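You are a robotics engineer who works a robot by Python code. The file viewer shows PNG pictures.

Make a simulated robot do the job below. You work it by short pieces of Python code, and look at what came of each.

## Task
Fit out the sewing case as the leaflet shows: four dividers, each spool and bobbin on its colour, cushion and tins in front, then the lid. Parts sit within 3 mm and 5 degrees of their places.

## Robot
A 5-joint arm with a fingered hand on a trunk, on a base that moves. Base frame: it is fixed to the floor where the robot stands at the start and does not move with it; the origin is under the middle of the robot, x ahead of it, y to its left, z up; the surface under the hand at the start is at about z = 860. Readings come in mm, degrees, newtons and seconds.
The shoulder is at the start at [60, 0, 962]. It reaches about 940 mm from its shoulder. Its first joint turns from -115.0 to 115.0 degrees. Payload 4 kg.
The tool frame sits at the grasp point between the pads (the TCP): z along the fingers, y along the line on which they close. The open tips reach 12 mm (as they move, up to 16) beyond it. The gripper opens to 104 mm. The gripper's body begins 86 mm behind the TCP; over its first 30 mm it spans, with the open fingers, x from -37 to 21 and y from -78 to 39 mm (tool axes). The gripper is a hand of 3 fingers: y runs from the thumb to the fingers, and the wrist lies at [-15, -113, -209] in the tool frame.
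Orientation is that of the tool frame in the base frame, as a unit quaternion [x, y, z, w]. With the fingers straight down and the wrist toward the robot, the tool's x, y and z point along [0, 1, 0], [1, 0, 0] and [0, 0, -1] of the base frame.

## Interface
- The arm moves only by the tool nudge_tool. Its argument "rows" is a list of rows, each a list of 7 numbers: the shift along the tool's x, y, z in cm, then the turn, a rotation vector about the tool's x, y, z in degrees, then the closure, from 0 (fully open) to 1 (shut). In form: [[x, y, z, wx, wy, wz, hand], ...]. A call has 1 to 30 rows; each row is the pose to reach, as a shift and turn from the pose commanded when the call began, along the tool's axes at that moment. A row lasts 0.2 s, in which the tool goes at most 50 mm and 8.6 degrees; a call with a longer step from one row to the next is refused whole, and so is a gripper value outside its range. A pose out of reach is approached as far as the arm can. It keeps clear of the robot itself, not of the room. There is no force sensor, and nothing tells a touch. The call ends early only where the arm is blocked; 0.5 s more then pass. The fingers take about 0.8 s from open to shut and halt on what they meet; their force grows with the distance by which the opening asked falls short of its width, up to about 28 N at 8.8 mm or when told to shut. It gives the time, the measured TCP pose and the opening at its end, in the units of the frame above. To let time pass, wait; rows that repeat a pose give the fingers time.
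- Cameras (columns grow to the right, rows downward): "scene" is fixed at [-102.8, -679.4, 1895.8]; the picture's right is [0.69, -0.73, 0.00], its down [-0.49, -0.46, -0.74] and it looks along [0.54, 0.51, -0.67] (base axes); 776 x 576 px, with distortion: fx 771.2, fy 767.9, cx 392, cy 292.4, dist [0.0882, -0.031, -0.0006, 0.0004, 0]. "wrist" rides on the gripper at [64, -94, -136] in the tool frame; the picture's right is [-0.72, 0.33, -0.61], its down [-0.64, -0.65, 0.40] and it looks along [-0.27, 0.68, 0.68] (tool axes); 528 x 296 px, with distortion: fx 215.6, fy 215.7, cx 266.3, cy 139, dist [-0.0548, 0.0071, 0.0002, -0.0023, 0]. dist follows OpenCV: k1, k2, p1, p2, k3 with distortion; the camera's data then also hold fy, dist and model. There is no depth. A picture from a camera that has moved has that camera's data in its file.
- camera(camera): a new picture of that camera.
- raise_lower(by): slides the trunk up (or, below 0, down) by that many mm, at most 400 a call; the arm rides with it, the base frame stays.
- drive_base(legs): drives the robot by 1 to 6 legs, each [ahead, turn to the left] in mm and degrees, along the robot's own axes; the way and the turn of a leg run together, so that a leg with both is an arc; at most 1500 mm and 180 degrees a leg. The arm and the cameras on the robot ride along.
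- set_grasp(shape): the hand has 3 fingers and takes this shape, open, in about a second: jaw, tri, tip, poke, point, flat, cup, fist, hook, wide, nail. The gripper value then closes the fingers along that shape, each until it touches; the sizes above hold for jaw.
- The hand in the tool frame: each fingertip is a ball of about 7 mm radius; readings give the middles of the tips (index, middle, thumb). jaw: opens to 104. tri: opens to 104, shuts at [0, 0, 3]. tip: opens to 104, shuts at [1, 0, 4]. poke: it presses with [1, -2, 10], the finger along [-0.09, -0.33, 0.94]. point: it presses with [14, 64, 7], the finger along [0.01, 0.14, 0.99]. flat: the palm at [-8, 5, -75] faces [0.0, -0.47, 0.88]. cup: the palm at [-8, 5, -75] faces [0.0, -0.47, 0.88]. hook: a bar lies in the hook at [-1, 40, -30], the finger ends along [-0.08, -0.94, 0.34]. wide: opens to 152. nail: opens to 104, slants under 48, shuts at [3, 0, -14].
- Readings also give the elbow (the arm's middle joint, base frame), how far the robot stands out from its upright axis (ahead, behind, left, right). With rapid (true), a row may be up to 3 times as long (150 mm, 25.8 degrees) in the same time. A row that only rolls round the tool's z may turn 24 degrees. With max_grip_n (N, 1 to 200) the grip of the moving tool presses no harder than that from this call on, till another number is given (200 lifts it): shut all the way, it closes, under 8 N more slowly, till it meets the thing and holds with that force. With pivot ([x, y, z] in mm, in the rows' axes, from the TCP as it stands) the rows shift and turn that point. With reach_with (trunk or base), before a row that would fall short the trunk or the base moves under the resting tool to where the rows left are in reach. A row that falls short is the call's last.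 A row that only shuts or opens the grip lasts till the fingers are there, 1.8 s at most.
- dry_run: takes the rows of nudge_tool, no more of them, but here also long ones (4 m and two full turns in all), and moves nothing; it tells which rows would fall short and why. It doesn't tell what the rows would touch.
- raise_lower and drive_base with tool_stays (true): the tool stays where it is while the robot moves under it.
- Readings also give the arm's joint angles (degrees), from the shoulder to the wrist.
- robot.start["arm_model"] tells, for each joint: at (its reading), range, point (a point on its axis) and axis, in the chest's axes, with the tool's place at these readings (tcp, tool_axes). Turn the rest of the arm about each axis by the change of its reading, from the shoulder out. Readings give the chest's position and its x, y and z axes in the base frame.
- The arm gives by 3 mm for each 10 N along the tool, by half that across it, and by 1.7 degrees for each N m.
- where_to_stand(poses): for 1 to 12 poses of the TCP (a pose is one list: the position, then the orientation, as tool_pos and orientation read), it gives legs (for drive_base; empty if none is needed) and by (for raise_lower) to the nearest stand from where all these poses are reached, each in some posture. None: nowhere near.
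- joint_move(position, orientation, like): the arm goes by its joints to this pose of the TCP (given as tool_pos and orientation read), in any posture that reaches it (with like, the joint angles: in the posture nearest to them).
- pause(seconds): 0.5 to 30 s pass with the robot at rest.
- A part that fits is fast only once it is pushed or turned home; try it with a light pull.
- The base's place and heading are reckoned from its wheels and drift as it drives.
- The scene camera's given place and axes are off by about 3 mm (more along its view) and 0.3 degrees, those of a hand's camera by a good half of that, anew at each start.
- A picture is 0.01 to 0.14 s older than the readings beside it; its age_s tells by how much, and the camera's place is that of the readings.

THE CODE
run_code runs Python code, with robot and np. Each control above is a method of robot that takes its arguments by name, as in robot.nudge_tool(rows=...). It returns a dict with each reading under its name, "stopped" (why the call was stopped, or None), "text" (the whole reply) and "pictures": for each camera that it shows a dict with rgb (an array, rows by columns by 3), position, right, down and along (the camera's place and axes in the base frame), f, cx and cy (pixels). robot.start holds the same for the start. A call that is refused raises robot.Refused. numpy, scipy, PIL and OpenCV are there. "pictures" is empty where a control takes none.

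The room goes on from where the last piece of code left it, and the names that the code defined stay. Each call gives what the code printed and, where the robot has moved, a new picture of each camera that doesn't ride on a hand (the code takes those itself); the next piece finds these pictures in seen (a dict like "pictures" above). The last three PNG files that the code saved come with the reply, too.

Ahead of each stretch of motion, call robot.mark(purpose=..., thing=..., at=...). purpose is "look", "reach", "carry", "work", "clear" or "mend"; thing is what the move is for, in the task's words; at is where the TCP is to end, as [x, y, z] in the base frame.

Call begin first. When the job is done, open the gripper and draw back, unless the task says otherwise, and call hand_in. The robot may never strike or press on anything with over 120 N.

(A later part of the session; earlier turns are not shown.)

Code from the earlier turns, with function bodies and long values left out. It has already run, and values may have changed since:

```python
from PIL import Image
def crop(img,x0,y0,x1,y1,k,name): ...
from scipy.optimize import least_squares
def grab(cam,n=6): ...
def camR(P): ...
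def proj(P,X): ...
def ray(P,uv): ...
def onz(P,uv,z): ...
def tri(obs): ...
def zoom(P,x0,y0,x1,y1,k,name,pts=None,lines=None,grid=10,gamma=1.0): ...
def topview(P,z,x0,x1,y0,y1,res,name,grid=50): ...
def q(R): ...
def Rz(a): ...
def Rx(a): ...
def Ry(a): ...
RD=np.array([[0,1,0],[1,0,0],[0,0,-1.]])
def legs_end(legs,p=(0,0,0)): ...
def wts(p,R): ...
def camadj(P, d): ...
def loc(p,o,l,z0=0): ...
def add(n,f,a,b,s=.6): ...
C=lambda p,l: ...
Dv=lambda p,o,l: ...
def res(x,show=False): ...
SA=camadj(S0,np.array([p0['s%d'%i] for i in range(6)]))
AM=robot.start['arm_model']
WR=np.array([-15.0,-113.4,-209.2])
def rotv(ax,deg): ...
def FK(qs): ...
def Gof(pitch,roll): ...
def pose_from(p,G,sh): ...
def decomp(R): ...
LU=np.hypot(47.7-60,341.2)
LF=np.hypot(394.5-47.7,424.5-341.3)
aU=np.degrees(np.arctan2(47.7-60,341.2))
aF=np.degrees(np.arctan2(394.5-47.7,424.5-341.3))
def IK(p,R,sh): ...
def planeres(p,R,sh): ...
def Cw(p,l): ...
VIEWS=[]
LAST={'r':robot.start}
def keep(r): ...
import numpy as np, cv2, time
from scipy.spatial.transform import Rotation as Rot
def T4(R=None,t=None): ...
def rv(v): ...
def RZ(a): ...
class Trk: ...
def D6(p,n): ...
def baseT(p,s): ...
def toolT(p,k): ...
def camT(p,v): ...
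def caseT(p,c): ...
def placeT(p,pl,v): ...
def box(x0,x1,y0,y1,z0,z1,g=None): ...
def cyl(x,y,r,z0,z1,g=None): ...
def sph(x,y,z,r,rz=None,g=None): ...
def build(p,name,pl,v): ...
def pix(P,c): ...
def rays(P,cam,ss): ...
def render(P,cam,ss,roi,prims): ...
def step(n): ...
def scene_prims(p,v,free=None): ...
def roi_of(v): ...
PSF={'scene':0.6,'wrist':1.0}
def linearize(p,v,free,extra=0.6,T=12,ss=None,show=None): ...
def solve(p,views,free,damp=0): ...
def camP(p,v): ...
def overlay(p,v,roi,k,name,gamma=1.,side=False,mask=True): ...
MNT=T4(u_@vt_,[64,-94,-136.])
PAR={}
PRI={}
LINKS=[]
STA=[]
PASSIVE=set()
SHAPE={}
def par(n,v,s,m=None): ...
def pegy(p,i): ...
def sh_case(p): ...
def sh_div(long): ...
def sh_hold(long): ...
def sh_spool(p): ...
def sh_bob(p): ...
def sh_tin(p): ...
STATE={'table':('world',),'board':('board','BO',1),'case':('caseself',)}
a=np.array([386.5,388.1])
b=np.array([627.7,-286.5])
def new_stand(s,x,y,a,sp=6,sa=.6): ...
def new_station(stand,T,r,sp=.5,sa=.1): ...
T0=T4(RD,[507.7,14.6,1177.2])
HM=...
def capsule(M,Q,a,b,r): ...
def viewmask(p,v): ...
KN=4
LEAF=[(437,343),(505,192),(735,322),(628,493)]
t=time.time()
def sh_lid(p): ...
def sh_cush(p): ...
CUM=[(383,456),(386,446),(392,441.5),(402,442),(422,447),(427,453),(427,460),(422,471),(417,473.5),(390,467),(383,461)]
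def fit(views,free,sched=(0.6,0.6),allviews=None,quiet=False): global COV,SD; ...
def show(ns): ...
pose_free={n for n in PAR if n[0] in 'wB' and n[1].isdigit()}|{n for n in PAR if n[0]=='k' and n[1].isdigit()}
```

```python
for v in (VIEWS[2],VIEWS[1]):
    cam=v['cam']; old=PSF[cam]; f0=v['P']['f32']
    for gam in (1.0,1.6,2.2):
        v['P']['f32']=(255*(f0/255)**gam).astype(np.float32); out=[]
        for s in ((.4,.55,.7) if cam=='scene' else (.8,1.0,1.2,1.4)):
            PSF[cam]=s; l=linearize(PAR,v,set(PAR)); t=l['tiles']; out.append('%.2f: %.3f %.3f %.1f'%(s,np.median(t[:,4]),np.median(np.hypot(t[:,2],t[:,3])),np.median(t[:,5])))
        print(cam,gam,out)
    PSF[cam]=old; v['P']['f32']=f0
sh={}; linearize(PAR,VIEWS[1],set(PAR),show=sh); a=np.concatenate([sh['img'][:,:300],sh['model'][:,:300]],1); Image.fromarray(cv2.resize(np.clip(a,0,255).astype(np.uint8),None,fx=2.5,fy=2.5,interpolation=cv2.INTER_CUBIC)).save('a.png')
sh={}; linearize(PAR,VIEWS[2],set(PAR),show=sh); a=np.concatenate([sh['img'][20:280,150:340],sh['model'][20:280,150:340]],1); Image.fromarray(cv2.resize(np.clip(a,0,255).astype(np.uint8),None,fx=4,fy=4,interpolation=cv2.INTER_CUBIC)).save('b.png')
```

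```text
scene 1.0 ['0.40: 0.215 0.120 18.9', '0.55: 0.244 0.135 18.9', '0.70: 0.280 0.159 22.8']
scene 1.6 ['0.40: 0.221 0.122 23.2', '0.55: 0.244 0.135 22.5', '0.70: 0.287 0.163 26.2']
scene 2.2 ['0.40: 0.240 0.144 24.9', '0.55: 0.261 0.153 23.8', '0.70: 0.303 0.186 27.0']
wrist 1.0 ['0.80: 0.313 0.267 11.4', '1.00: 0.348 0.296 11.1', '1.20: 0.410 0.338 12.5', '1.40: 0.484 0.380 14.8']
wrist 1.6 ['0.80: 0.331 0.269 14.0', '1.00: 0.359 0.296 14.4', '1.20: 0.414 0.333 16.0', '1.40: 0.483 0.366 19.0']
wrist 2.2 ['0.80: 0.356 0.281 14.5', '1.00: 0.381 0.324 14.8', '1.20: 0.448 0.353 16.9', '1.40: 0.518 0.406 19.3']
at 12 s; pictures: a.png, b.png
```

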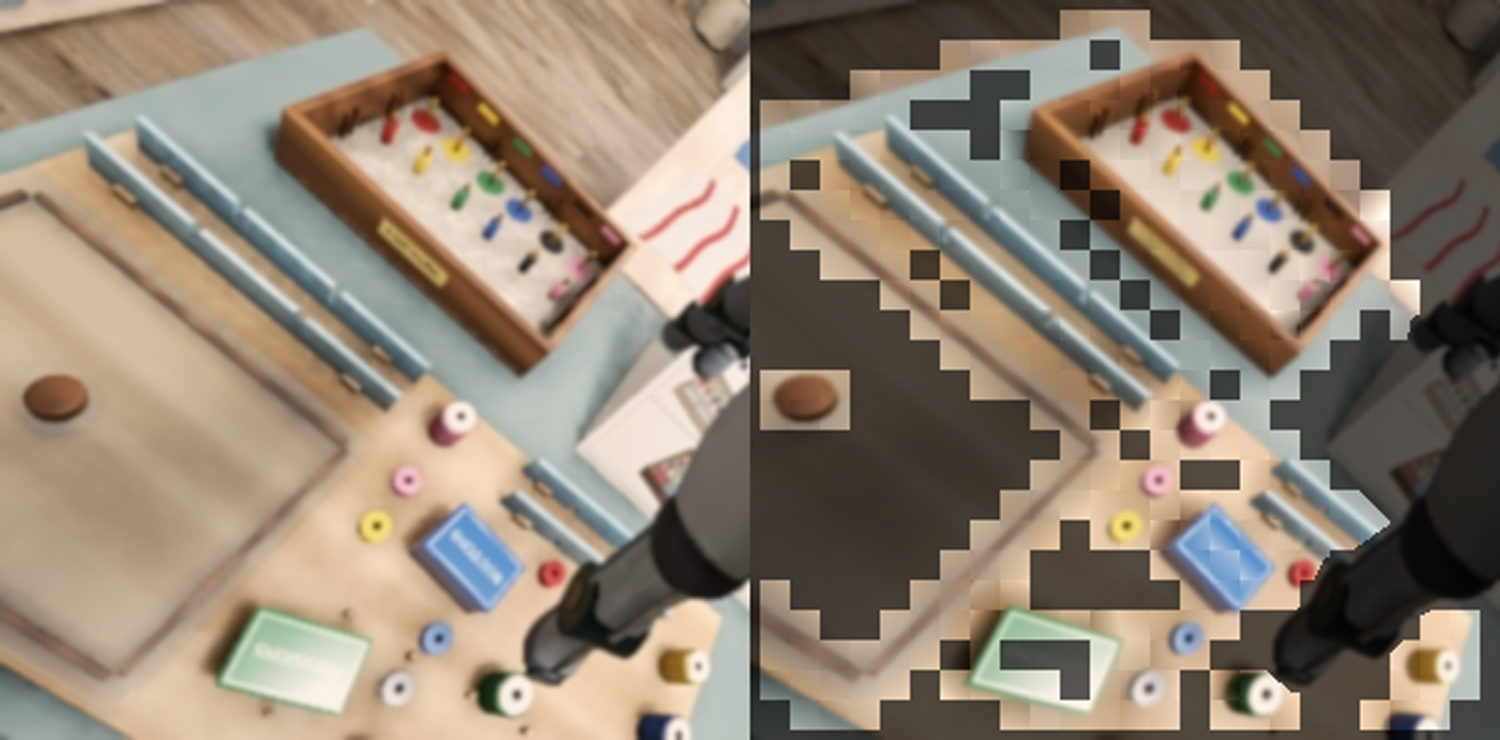

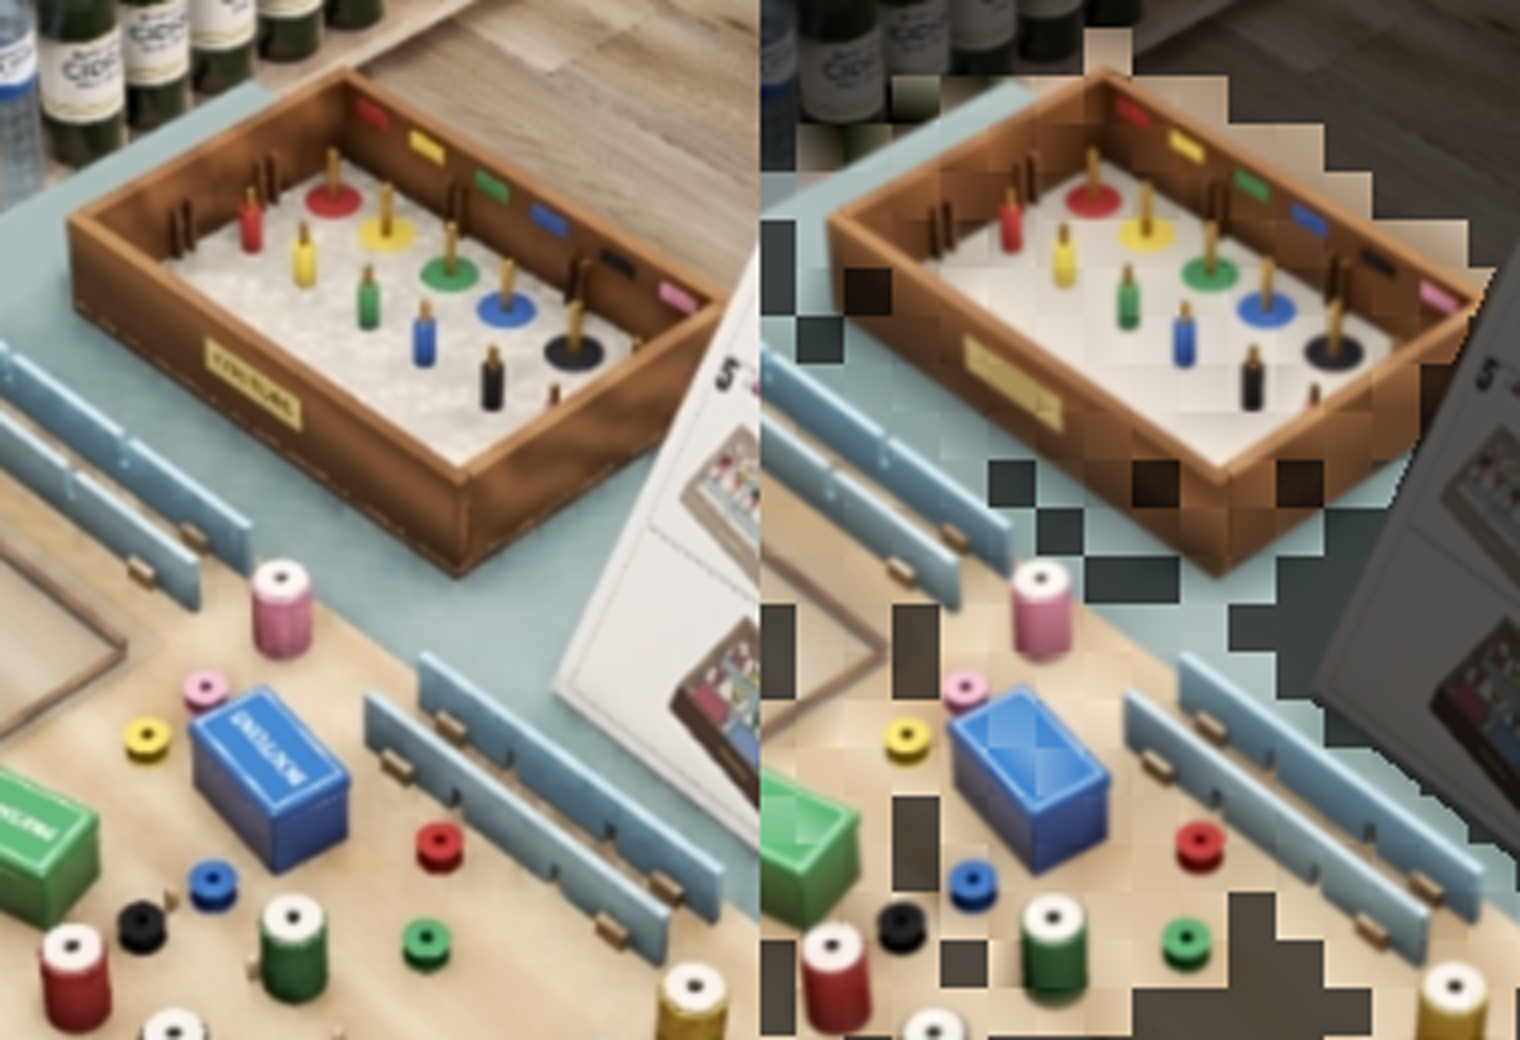

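```python
PSF.update(scene=.5,wrist=.95)
CMD=dict(p=np.array([507.7,14.6,1177.2]),pitch=0.,roll=0.,grip=0.,stand=1)
SH=np.array([60.,0.])
def Rloc(p,pitch,roll): return pose_from(p,Gof(pitch,roll),SH)[0]
def cmdT(): return T4(Rloc(CMD['p'],CMD['pitch'],CMD['roll']),CMD['p'])
def BT(): return baseT(PAR,CMD['stand'])
def w2l(X): return (np.linalg.inv(BT())@np.r_[X,1])[:3]
def l2w(X): return (BT()@np.r_[X,1])[:3]
def gripof(w): return float(np.clip(1-w/104.,0,1))
def plan(wps,v=200,acc=450,wmax=34):
    # wps: dicts with p (local), optional pitch, roll, grip, blend (mm), v
    cur=np.r_[CMD['p'],CMD['pitch'],CMD['roll'],CMD['grip']]; Q=[cur]; bl=[0]; vs=[]
    for w in wps:
        c=Q[-1].copy(); 
        if 'p' in w: c[:3]=w['p']
        for i,k in ((3,'pitch'),(4,'roll'),(5,'grip')):
            if k in w: c[i]=w[k]
        Q.append(c); bl.append(w.get('blend',25)); vs.append(w.get('v',v))
    ln=lambda d:max(np.linalg.norm(d[:3]),np.hypot(d[3],d[4])*4,abs(d[5])*60,1e-6)
    pts=[Q[0]];vl=[vs[0]]
    def addline(a,b,vv):
        n=int(ln(b-a)/.5)+2
        for t in np.linspace(0,1,n)[1:]: pts.append(a+(b-a)*t); vl.append(vv)
    for i in range(1,len(Q)):
        if i<len(Q)-1:
            la,lb=ln(Q[i]-Q[i-1]),ln(Q[i+1]-Q[i]); b=min(bl[i],la*(.95 if i==1 else .5),lb*(.95 if i==len(Q)-2 else .5))
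            A=Q[i]+(Q[i-1]-Q[i])*b/la; B=Q[i]+(Q[i+1]-Q[i])*b/lb; addline(pts[-1],A,vs[i-1])
            for t in np.linspace(0,1,int(b*3)+2)[1:]: pts.append((1-t)**2*A+2*t*(1-t)*Q[i]+t*t*B); vl.append(min(vs[i-1]*(1-t)+vs[i]*t,max(35,np.sqrt(900*b))))
        else: addline(pts[-1],Q[i],vs[i-1])
    pts=np.array(pts); vl=np.array(vl,float); d=np.diff(pts,axis=0); ds=np.array([ln(x) for x in d])
    az=np.degrees(np.arctan2(pts[:,1],pts[:,0]-60)); ang=np.hypot(d[:,3],d[:,4])+np.abs(np.diff(az))
    vl[1:]=np.minimum(vl[1:],wmax*ds/np.maximum(ang,1e-9)); vl[0]=3; vl[-1]=3
    for i in range(1,len(vl)): vl[i]=min(vl[i],np.sqrt(vl[i-1]**2+2*acc*ds[i-1]))
    for i in range(len(vl)-2,-1,-1): vl[i]=min(vl[i],np.sqrt(vl[i+1]**2+2*acc*.7*ds[i]))
    t=np.r_[0,np.cumsum(ds/((vl[1:]+vl[:-1])/2))]; n=max(1,int(np.ceil(t[-1]/.2-.05)))
    ts=np.linspace(0,t[-1],n+1)[1:]
    return np.array([np.interp(ts,t,pts[:,j]) for j in range(6)]).T
def rows_of(tr):
    T=cmdT(); rows=[]
    for s in tr:
        R=Rloc(s[:3],s[3],s[4]); rows.append([round(float(a),4) for a in np.r_[T[:3,:3].T@(s[:3]-T[:3,3])/10,np.degrees(Rot.from_matrix(T[:3,:3].T@R).as_rotvec()),np.clip(s[5],0,1)]])
    return rows
def read_local(r):
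    ch=np.array(r['chest position']); ca=np.array(r['chest axes']); x=ca@(np.array(r['tool_pos'])-ch)+[0,0,ch[2]]
    pf,Rf=FK(r['joint angles']); Rq=ca@Rot.from_quat(r['orientation']).as_matrix()
    return x,pf+[0,0,ch[2]],Rq,Rf
def report(r):
    x,pf,Rq,Rf=read_local(r); T=cmdT(); rr=lambda R:np.round(np.degrees(Rot.from_matrix(R@T[:3,:3].T).as_rotvec()),2)
    print('t %.1f'%r['clock'],'STOPPED '+str(r['stopped']) if r['stopped'] else '','read-cmd',np.round(x-T[:3,3],1),rr(Rq),'fk-cmd',np.round(pf-T[:3,3],1),rr(Rf),'w',r['width'],'chest z',r['chest position'][2],'q',[r['joint angles'][i] for i in(0,1,3,5,6)])
def move(wps,v=200,check=True,**kw):
    tr=plan(wps,v)
    while len(tr):
        part,tr=tr[:30],tr[30:]; rows=rows_of(part)
        if check:
            d=robot.dry_run(rows=rows)
            if not d['text'].startswith('every row'): raise Exception(d['text'])
        r=robot.nudge_tool(rows=rows,**kw); s=part[-1]; CMD.update(p=s[:3].copy(),pitch=s[3],roll=s[4],grip=s[5]); LAST['r']=r
        report(r)
        if r['stopped']: print(r['text']); raise Exception('stopped')
    return r
def grip(g,n=1,**kw):
    r=robot.nudge_tool(rows=[[0,0,0,0,0,0,g]]*n,**kw); CMD['grip']=g; LAST['r']=r; report(r); print(r['fingertips']); return r
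CASE={'c':'c'}
def look(tag,nw=8,ns=2,link=True):
    r=LAST['r']; k=new_station(CMD['stand'],cmdT(),r,*STP); out=[]
    if link and STA[k-1]['stand']==CMD['stand']:
        dist=np.linalg.norm(STA[k]['T'][:3,3]-STA[k-1]['T'][:3,3])
        for i in range(6): LINKS.append(({'k%d_%d'%(k,i):1,'k%d_%d'%(k-1,i):-1},0,(.25+.003*dist) if i<3 else (.05+.0006*dist)))
    for cam,n in (('wrist',nw),('scene',ns)):
        if n:
            v=dict(P=grab(cam,n),cam=cam,k=k,state=dict(STATE),case=CASE['c'],tag=tag,r=r)
            if cam=='scene': v['mask']=[LEAF]+([CUM] if STATE['CU'][0]=='board' else []); v['wt']=.3
            VIEWS.append(v); out.append(v)
    return out
STP=(.8,.15)
def divider_grasp(o,slotpos,gz):
    # tilt phi and grasp offset s so that pick and place both lie in the arm's plane
    sh=l2w([60,0,0])[:2]
    def f(v):
        R1=Rz(PAR[o+'a'])@RD@Ry(v[0]); R2=Rz(PAR['ca'])@RD@Ry(v[0])
        return [planeres(loc(PAR,o,(0,v[1],gz),PAR['zb']),R1,sh),planeres(loc(PAR,'c',(slotpos,v[1],gz),PAR['zt']),R2,sh)]
    return least_squares(f,[-12,0]).x
print(divider_grasp('L2',30,27),divider_grasp('L1',-30,27))
```

```text
[-11.61161392  13.0984222 ] [-13.32510059   0.41028859]
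at 12 s; pictures: none, as the robot has not moved
```

```python
def tgt(Xw,Rw):
    # world pose -> waypoint
    Rl=BT()[:3,:3].T@Rw; psi,pi,ro=decomp(Rl); p=w2l(Xw)
    err=pose_from(p,Gof(pi,ro),SH)[1]-psi
    return dict(p=p,pitch=pi,roll=ro),err
phi,s=divider_grasp('L2',30,27)
Xg=loc(PAR,'L2',(0,s,27),PAR['zb']); Rg=Rz(PAR['L2a'])@RD@Ry(phi)
w,err=tgt(Xg+[0,0,50],Rg); print(w,err)
robot.mark(purpose='reach',thing='long divider',at=Xg.round().tolist())
w['grip']=gripof(20)
r=move([w]); print(r['text'])
vs=look('L2 hover')
zoom(vs[0]['P'],0,0,528,296,2.5,'a.png',grid=20); zoom(vs[1]['P'],220,130,400,320,6,'b.png')
```

```text
{'p': array([ 601.74146131, -172.55309693,  943.3892577 ]), 'pitch': np.float64(1.5291516589737577), 'roll': np.float64(-18.8515730819359)} 6.755840331607033e-11
t 14.8  read-cmd [-1.8  2.9 -1.6] [0.17 0.11 0.11] fk-cmd [-0.3  2.9 -0.5] [ 0.16 -0.02  0.06] w 20.2 chest z 1069.8 q [17.7, 23.1, 110.3, 8.1, -18.6]
clock: 14.8
tool_pos: [644.7, 239.8, 941.7]
orientation: [0.721, 0.686, -0.073, 0.068]
width: 20.2
shape: jaw
fingertips: [[6.4, 12.1, 2.3], [-11.0, 14.7, 2.3], [0.7, -11.2, 0.3]]
joint angles: [17.7, 23.1, 0.0, 110.3, 0.0, 8.1, -18.6]
elbow: [266.2, 359.2, 1365.0]
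joints allow a turn about the tool's z of: [0.0, 0.0]
trunk travel left (down, up): [-583.0, 407.0]
robot x, y, heading: [42.1, 410.3, 0.1]
stands out: [657.0, 286.0, 326.0, 326.0]
chest position: [44.7, 409.2, 1069.8]
chest axes: [[1.0, 0.0004, -0.0001], [-0.0004, 1.0, -0.0001], [0.0001, 0.0001, 1.0]]
at 15 s; pictures: scene, a.png, b.png
```

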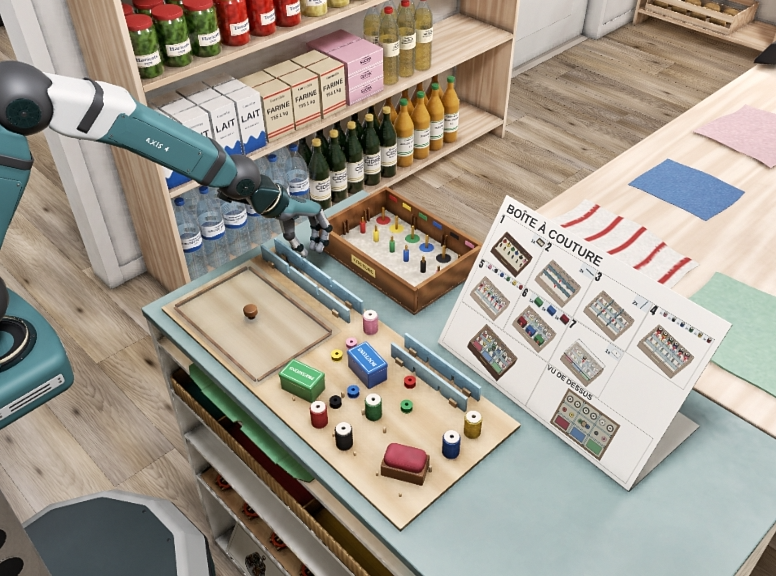

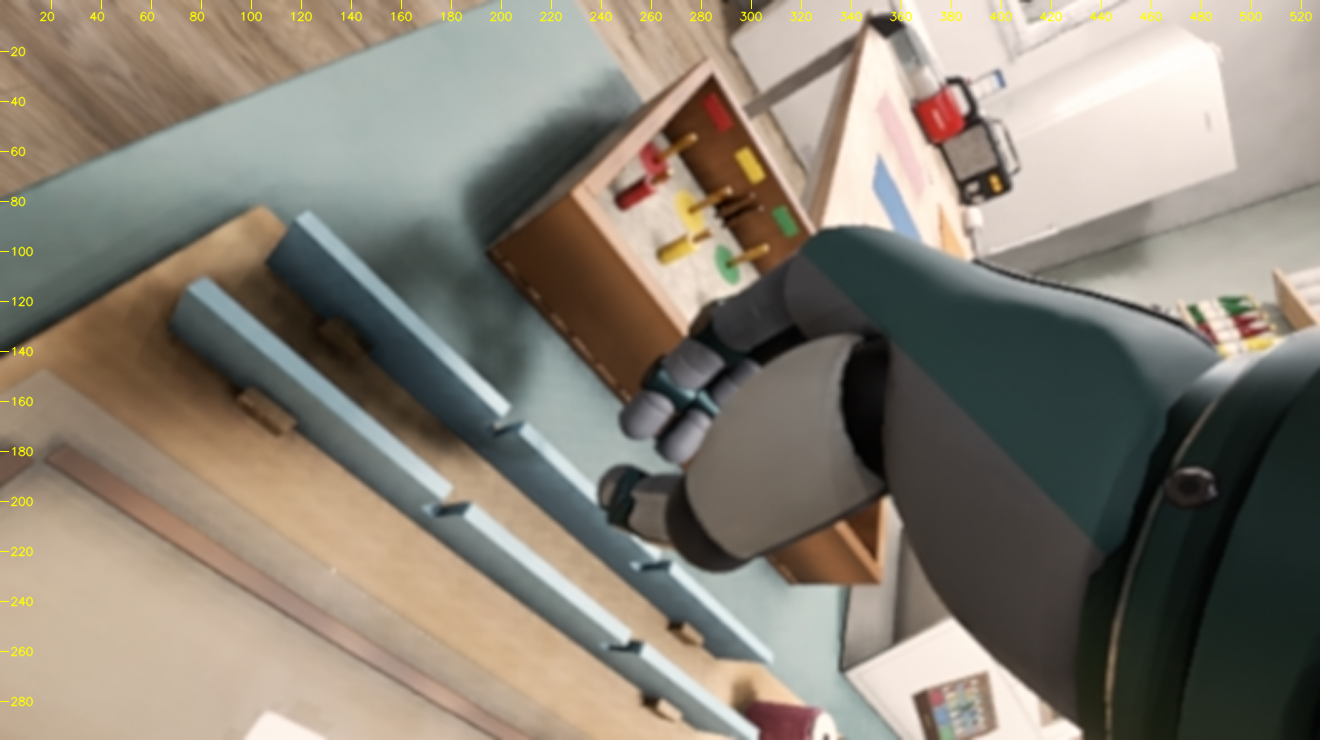

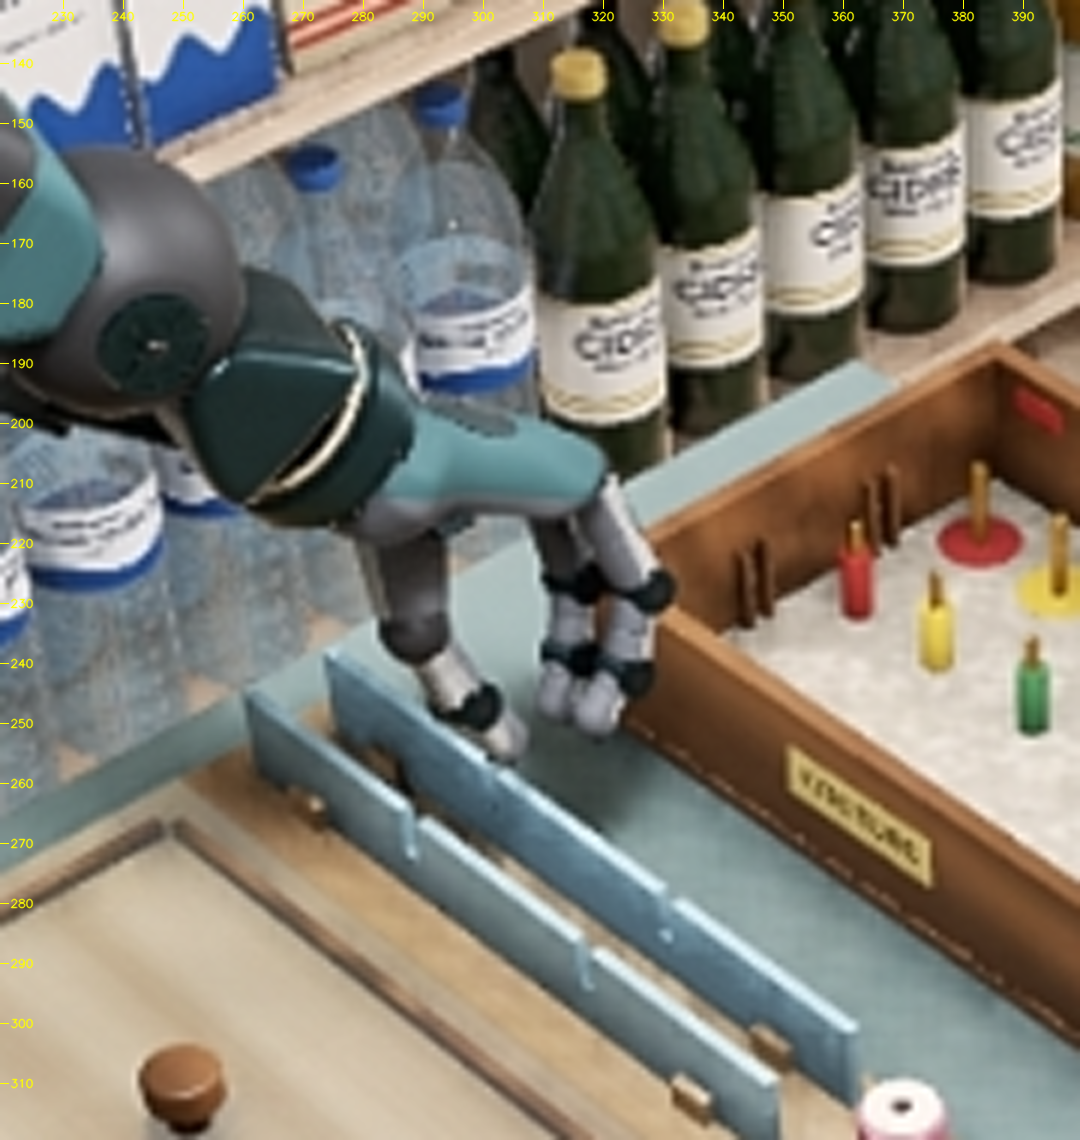

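```python
d=robot.dry_run(rows=[[0,0,0,0,0,0,CMD['grip']]]); print(d['text'])
HM[20]=[[(528,128),(488,140),(470,122),(400,102),(370,96),(340,88),(325,90),(315,102),(297,114),(280,121),(274,133),(264,141),(254,156),(246,166),(250,175),(261,177),(270,186),(256,187),(246,184),(237,192),(239,206),(247,214),(266,218),(274,227),(290,230),(305,222),(354,201),(370,232),(400,262),(428,285),(434,296),(528,296)]]
def cam_local(v):
    r=v['r']; ch=np.array(r['chest position']); ca=np.array(r['chest axes']); P=v['P']
    Tc=T4(ca@camR(P).T,ca@(P['position']-ch)+[0,0,ch[2]]); Tt=Tc@np.linalg.inv(MNT); N=STA[v['k']]['T']
    return Tt[:3,3]-N[:3,3],np.degrees(Rot.from_matrix(Tt[:3,:3]@N[:3,:3].T).as_rotvec())
for v in VIEWS:
    if v['cam']=='wrist': print(v['tag'],np.round(cam_local(v),2).tolist())
k=vs[0]['k']
for i in range(3): PRI['k%d_%d'%(k,i)]=(0,3)
LINKS.clear()
kf=lambda k:{'k%d_%d'%(k,i) for i in range(6)}
fit(vs[:1],kf(k),(3,1.5,1.5,.6))
fit(VIEWS,set(PAR),(.6,.6))
show(sorted(kf(k))+['w%d'%i for i in range(6)]+['B1x','B1y','B1a','zb','zt','tdv','hd','Ll','nw','L2x','L2y','L2a','cx','cy','ca','L','D','tw_'])
c=overlay(PAR,vs[0],(40,10,360,296),4,'a.png')
T=toolT(PAR,k); ft=np.array(LAST['r']['fingertips'])@T[:3,:3].T+T[:3,3]
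a=zoom(vs[0]['P'],220,130,300,230,7,None,pts=proj(camP(PAR,vs[0]),ft)); b=zoom(vs[1]['P'],270,190,350,290,7,None,pts=proj(camP(PAR,vs[1]),ft)); Image.fromarray(np.concatenate([a,b],1)).save('b.png')
```

```text
every row is in reach
fingertips at the last pose, as now bent (base frame): [[658.0, 242.0, 940.0], [661.0, 225.0, 943.0], [635.0, 238.0, 942.0]]
start [[-0.89, 0.11, 0.62], [-0.03, 0.01, -0.05]]
s1 [[0.42, -0.91, 0.88], [0.05, -0.0, 0.02]]
L2 hover [[-1.48, 2.06, -0.05], [0.18, -0.02, 0.11]]
ex 3 0.4s ['79/2.55'] k2_0-0.77 k2_2-1.11 k2_1+0.73 k2_5+0.04 k2_3+0.03
ex 1.5 0.5s ['189/1.59'] k2_2-2.20 k2_1+1.07 k2_0-0.52 k2_4-0.19 k2_3-0.13
ex 1.5 0.6s ['188/0.68'] k2_2-0.38 k2_1+0.35 k2_4+0.04 k2_5+0.03 k2_0+0.04
ex 0.6 0.8s ['300/0.47'] k2_3+0.08 k2_0-0.03 k2_2+0.04 k2_1+0.06 k2_4-0.00
ex 0.6 9.7s ['417/0.14', '321/0.29', '435/0.13', '109/0.45', '298/0.45', '428/0.14'] tdv+0.12 hot+0.30 hd-0.34 nw+0.33 s4+0.05
ex 0.6 9.7s ['418/0.13', '315/0.27', '436/0.13', '107/0.44', '300/0.33', '429/0.13'] lpw-0.32 lph+0.52 nw+0.18 H+0.23 tf+0.24
k2_0 -1.36(0.83), k2_1 2.20(0.77), k2_2 -3.36(0.64), k2_3 0.08(0.08), k2_4 -0.08(0.08), k2_5 0.10(0.09), w0 0.56(1.26), w1 1.02(1.27), w2 -0.68(1.60), w3 -0.02(0.07), w4 0.08(0.07), w5 0.07(0.13), B1x 42.78(1.24), B1y 415.06(1.56), B1a -0.25(0.12), zb 866.69(1.86), zt 859.70(1.87), tdv 5.28(0.03), hd 33.64(0.10), Ll 269.36(0.51), nw 3.11(0.10), L2x 643.09(1.46), L2y 226.35(1.44), L2a -3.26(0.13), cx 813.49(1.52), cy 160.74(1.59), ca -3.29(0.13), L 288.61(0.51), D 198.60(0.39), tw_ 8.75(0.10)
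at 15 s; pictures: scene, a.png, b.png
```

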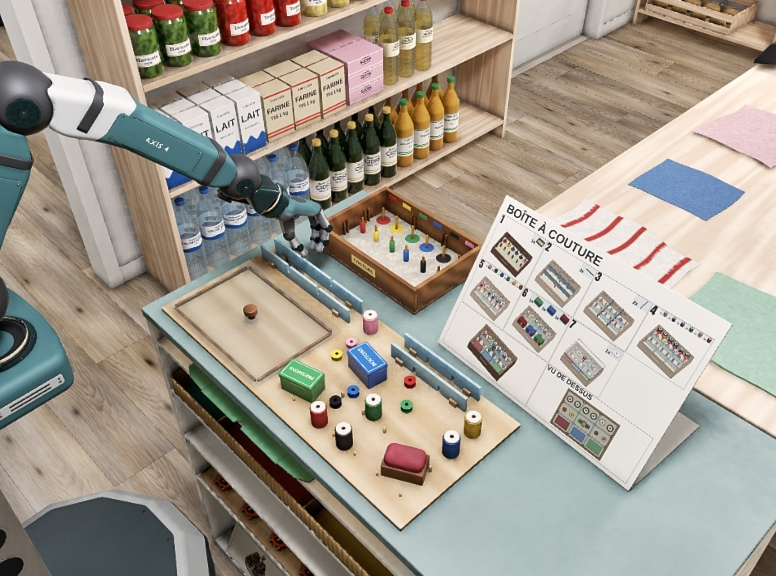

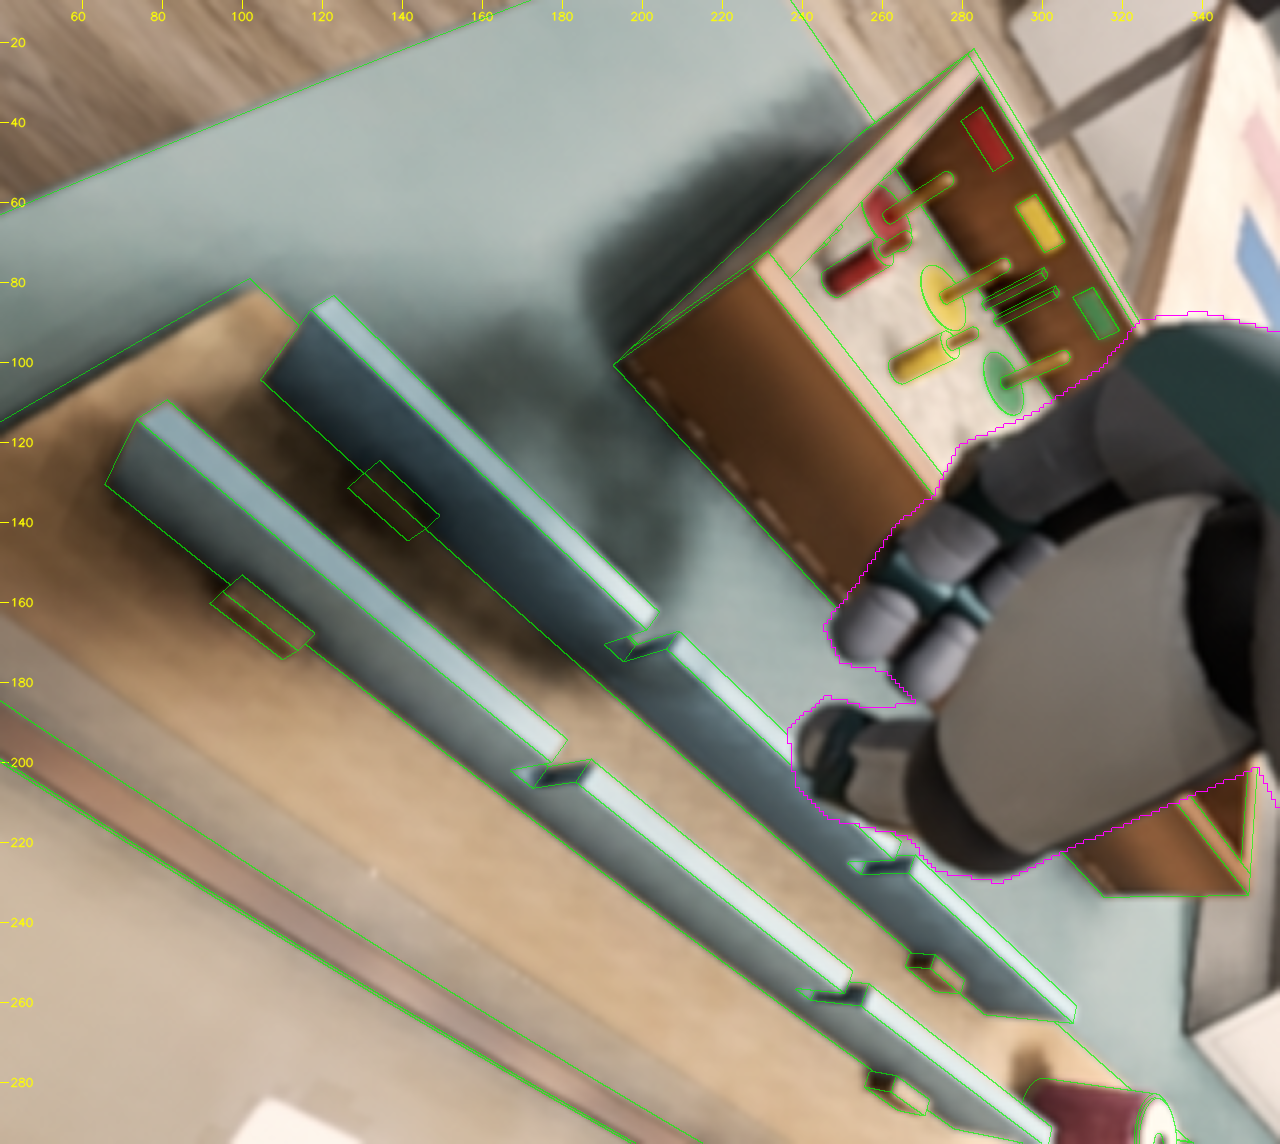

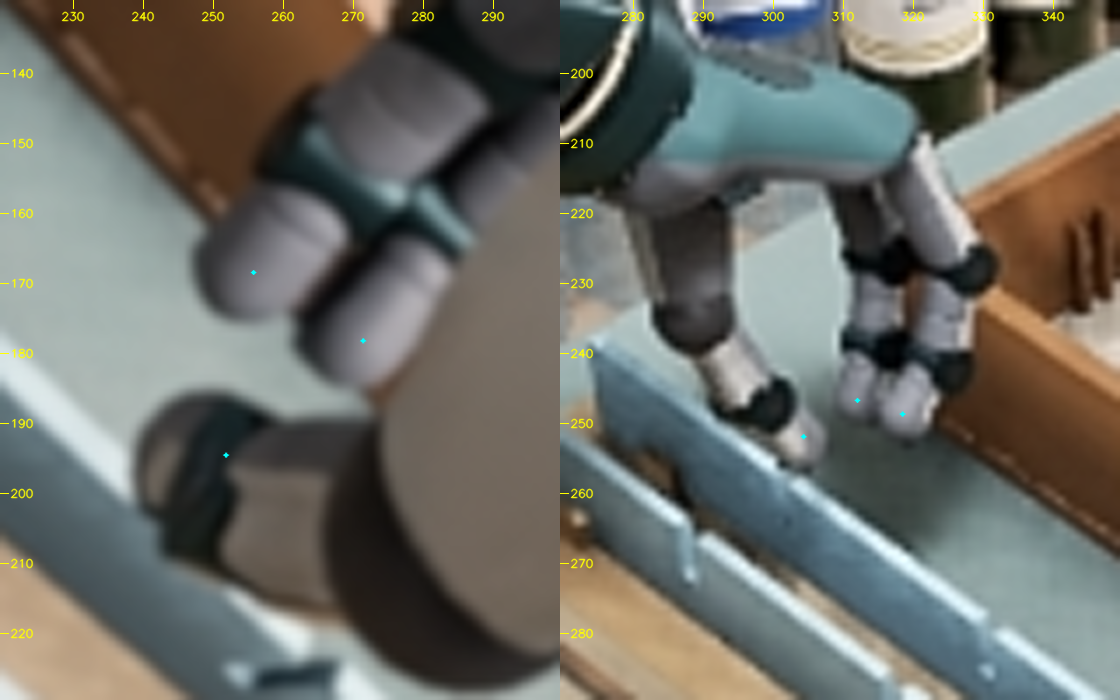

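```python
def IKf(p,R,shz):
    w=np.asarray(p)+R@WR-np.array([60,0,shz]); r=np.hypot(w[0],w[1]); d=np.hypot(r,w[2])
    A=np.degrees(np.arccos((LU**2+d*d-LF**2)/(2*LU*d))); B=np.degrees(np.arccos((LF**2+d*d-LU**2)/(2*LF*d))); t=np.degrees(np.arctan2(r,w[2]))
    q2=t-A-aU+AM['at'][1]; q4=(A+B)-(aF-aU)+AM['at'][3]; psi,pitch,roll=decomp(R)
    return np.round([-psi,q2,q4,143.0-pitch-q2-q4,roll],2)
T=cmdT(); print(IKf(T[:3,3],T[:3,:3],1069.9))
# where does the controller think the commanded pose is?  (dry runs report finger tips at the last pose)
r=LAST['r']; ft=np.array(r['fingertips']); ch=np.array(r['chest position']); ca=np.array(r['chest axes'])
import re
def dry_tips(row):
    t=robot.dry_run(rows=[row])['text']; return np.array(eval(t.split('(base frame): ')[1].split('\n')[0]))
rng=np.random.default_rng(0); E=[]
for i in range(16):
    d=rng.uniform(-.3,.3,3); tp=dry_tips(d.tolist()+[0,0,0,CMD['grip']])
    pred=(ft+d*10)@T[:3,:3].T+T[:3,3]; E.append(((tp-[ch[0],ch[1],0])@ca.T-pred).mean(0))
print(np.mean(E,0),np.std(E,0))
```

```text
[ 17.95  23.2  110.05   8.22 -18.85]
[-0.32343757 -0.05962179 -0.31535465] [0.13759428 0.19380044 0.1564914 ]
at 15 s; pictures: scene
```

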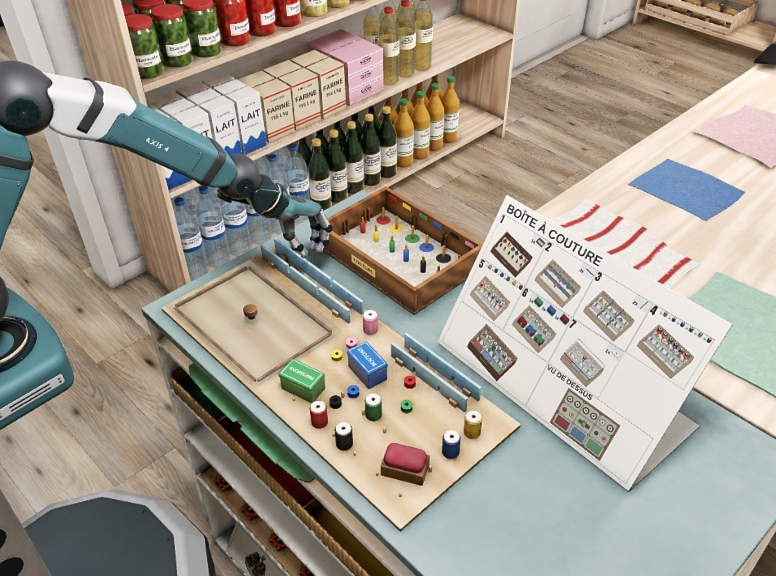

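```python
JL=[]
def report(r):
    x,pf,Rq,Rf=read_local(r); T=cmdT(); rr=lambda R:np.round(np.degrees(Rot.from_matrix(R@T[:3,:3].T).as_rotvec()),2)
    qc=IKf(T[:3,3],T[:3,:3],r['chest position'][2]); qr=np.array([r['joint angles'][i] for i in(0,1,3,5,6)]); JL.append((r['clock'],qc,qr,x-T[:3,3]))
    print('t %.1f'%r['clock'],'STOPPED '+str(r['stopped']) if r['stopped'] else '','read-cmd',np.round(x-T[:3,3],1),rr(Rq),'fk-cmd',np.round(pf-T[:3,3],1),'w',r['width'],'chz',r['chest position'][2],'qc',qc,'dq',np.round(qr-qc,2))
def koff(k=None):
    k=len(STA)-1 if k is None else k
    return np.array([PAR['k%d_%d'%(k,i)] for i in range(6)])
def aim(Xw,Rw,off=None):
    off=koff() if off is None else off
    Rl=rv(off[3:]).T@BT()[:3,:3].T@Rw; psi,pi,ro=decomp(Rl); p=w2l(Xw)-off[:3]
    err=pose_from(p,Gof(pi,ro),SH)[1]-psi
    return dict(p=p,pitch=pi,roll=ro),err
phi,s=divider_grasp('L2',30,27); print(phi,s)
Xg=loc(PAR,'L2',(-.3,s,25.5),PAR['zb']); Rg=Rz(PAR['L2a'])@RD@Ry(phi)
w,err=aim(Xg,Rg); print(w,err,CMD)
w['grip']=gripof(25)
r=move([dict(p=w['p']+[0,0,25],grip=w['grip'],pitch=w['pitch'],roll=w['roll']),w],v=90); print(r['fingertips'])
STP=(3,.3)
vs=look('L2 at grasp',link=False); k=vs[0]['k']
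for i in range(6): PAR['k%d_%d'%(k,i)]=koff(k-1)[i]
fit(vs[:1],kf(k),(1.5,1.5,.6,.6)); print(koff(),np.round(cam_local(vs[0]),2))
T=toolT(PAR,k); ft=np.array(r['fingertips'])@T[:3,:3].T+T[:3,3]
print('tips in divider frame',np.round((np.linalg.inv(placeT(PAR,STATE['L2'],vs[0]))@np.c_[ft,np.ones(3)].T).T[:,:3],1))
overlay(PAR,vs[0],(40,10,360,296),4,'a.png')
```

```text
-11.806553296547296 10.705834599120635
{'p': array([ 602.75250373, -177.54912867,  895.54951989]), 'pitch': np.float64(1.5306618344987781), 'roll': np.float64(-19.307924145989258)} 0.05364260157064393 {'p': array([ 601.74146131, -172.55309693,  943.3892577 ]), 'pitch': np.float64(1.5291516589737577), 'roll': np.float64(-18.8515730819359), 'grip': np.float64(0.8076923076923077), 'stand': 1}
t 15.9  read-cmd [-1.1  2.4 -1.1] [ 0.19  0.08 -0.09] fk-cmd [-0.2  2.1 -0. ] w 26.0 chz 1069.8 qc [ 18.36  28.77 110.82   1.88 -19.31] dq [-0.16 -0.07  0.08  0.12  0.31]
[[6.1, 19.2, 3.7], [-11.1, 19.0, 3.9], [0.7, -19.7, 3.0]]
ex 1.5 0.5s ['186/1.37'] k3_2+1.37 k3_1-0.62 k3_4-0.07 k3_0+0.03 k3_3-0.01
ex 1.5 0.4s ['189/0.81'] k3_4+0.15 k3_2+0.29 k3_0+0.11 k3_1-0.20 k3_5-0.03
ex 0.6 0.8s ['309/0.44'] k3_3+0.06 k3_2+0.08 k3_1-0.05 k3_0-0.00 k3_4+0.00
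ex 0.6 0.8s ['308/0.40'] k3_3+0.03 k3_1-0.02 k3_2+0.01 k3_0+0.00 k3_4-0.00
[-1.21887986  1.31986185 -1.60829348  0.19453331  0.00278735  0.06545043] [[-0.96 -0.95  0.4 ]
 [ 0.18 -0.08 -0.08]]
tips in divider frame [[ 19.1  15.1  22.4]
 [ 18.9  -1.8  25.6]
 [-19.8   9.9  24.2]]
at 16 s; pictures: scene, a.png
```

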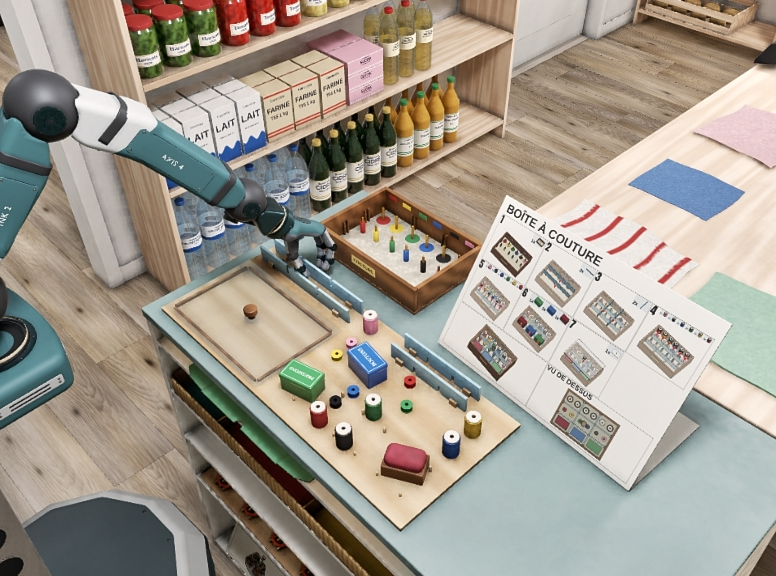

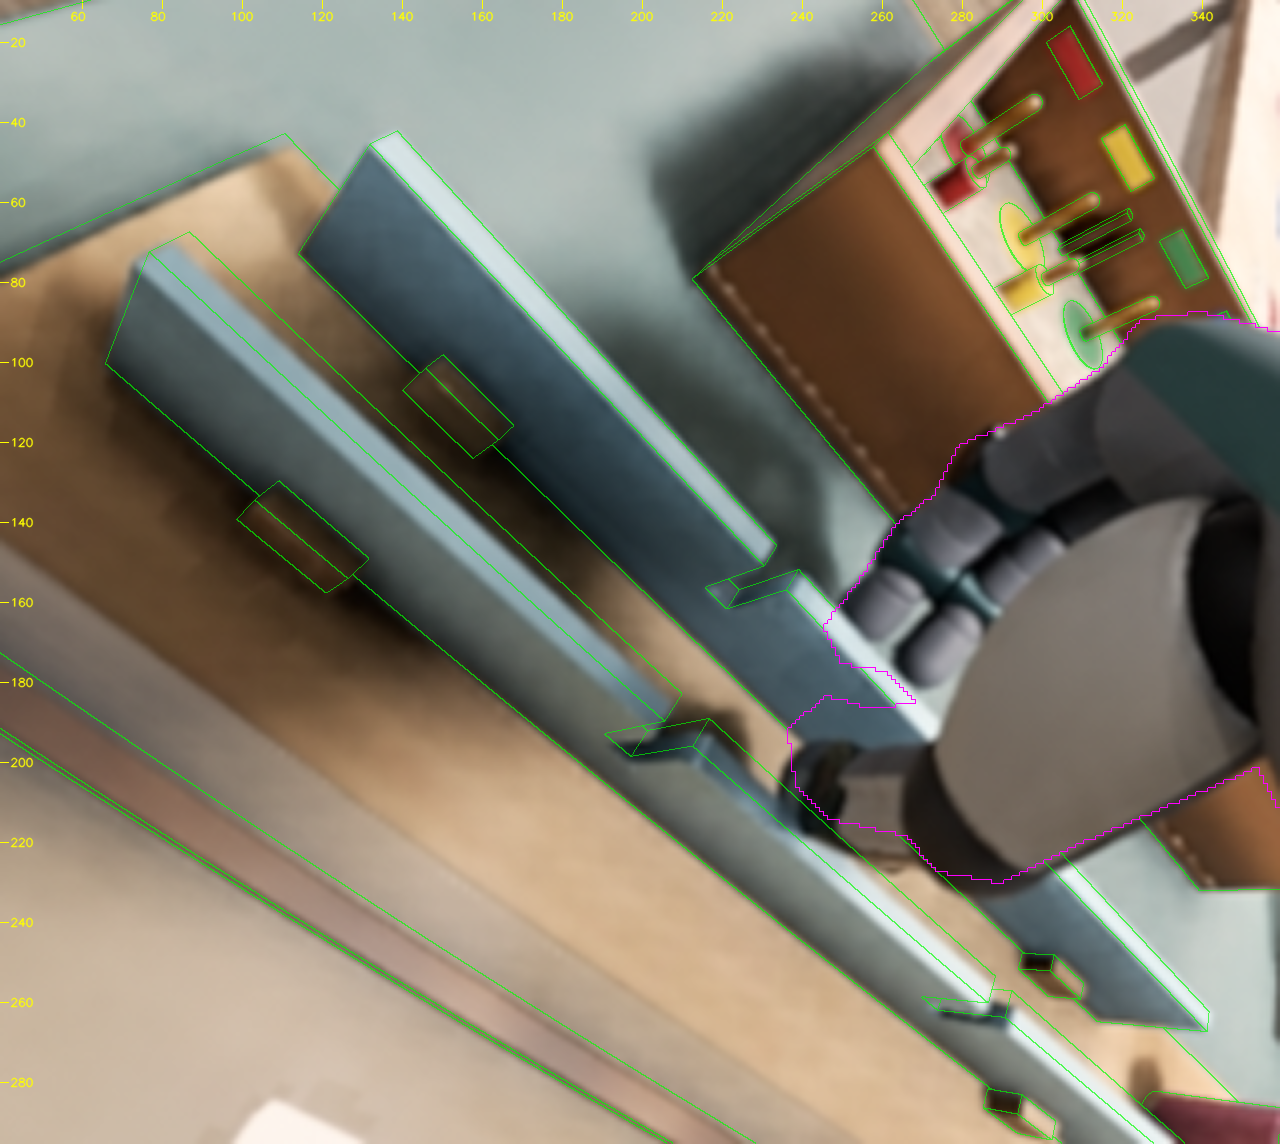

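```python
vs[0]['passive']=('L1',); 
for v in vs: v['state']={n:a for n,a in v['state'].items()}; v['passive']=('L1',)
vs[0]['mask']=[[(70,66),(90,62),(300,250),(350,296),(300,296),(200,200),(66,80)],[(232,195),(232,215),(262,228),(290,236),(300,200)]]
r=grip(1.0,max_grip_n=14)
vs2=look('L2 gripped',link=False); k=vs2[0]['k']
for i in range(6): PAR['k%d_%d'%(k,i)]=koff(k-1)[i]
def hold(name,k,pre,sp=2,sa=4):
    v=dict(k=k,case=CASE['c']); Tw=placeT(PAR,STATE[name],v); N=np.linalg.inv(toolT(PAR,k))@Tw
    for i in range(6): par(pre+str(i),0,sp if i<3 else sa)
    STATE[name]=('held',pre,N); return {pre+str(i) for i in range(6)}
gf=hold('L2',k,'gL2_')
for v in vs2: v['state']=dict(STATE)
fit(vs2,kf(k)|gf,(1.5,.6,.6)); print(koff()); show(sorted(gf))
overlay(PAR,vs2[0],(40,10,360,296),4,'a.png')
```

```text
t 17.7  read-cmd [-1.1  2.3 -1.1] [ 0.19  0.08 -0.09] fk-cmd [0.1 2.  0.2] w 3.7 chz 1069.8 qc [ 18.36  28.77 110.82   1.88 -19.31] dq [-0.16 -0.07  0.08  0.02  0.31]
[[5.8, 5.1, 2.6], [-11.1, 4.1, 4.7], [-0.3, -10.1, 1.8]]
ex 1.5 0.8s ['191/0.60', '12/1.22'] gL2_4-5.29 k4_0+0.12 k4_3-0.15 k4_5-0.06 k4_1+0.15
ex 0.6 1.4s ['309/0.34', '15/0.17'] gL2_0-0.49 gL2_4+0.55 gL2_2+0.59 gL2_5-0.12 gL2_3-0.16
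ex 0.6 1.3s ['310/0.27', '15/0.11'] gL2_4-0.33 gL2_2+0.34 gL2_1-0.07 gL2_5+0.05 gL2_3+0.06
[-1.10897173  1.47000447 -1.64054386  0.05338982 -0.04067003  0.00194878]
gL2_0 -0.25(0.11), gL2_1 0.10(0.06), gL2_2 1.04(0.14), gL2_3 0.30(0.09), gL2_4 -5.08(0.14), gL2_5 0.14(0.06)
at 18 s; pictures: scene, a.png
```

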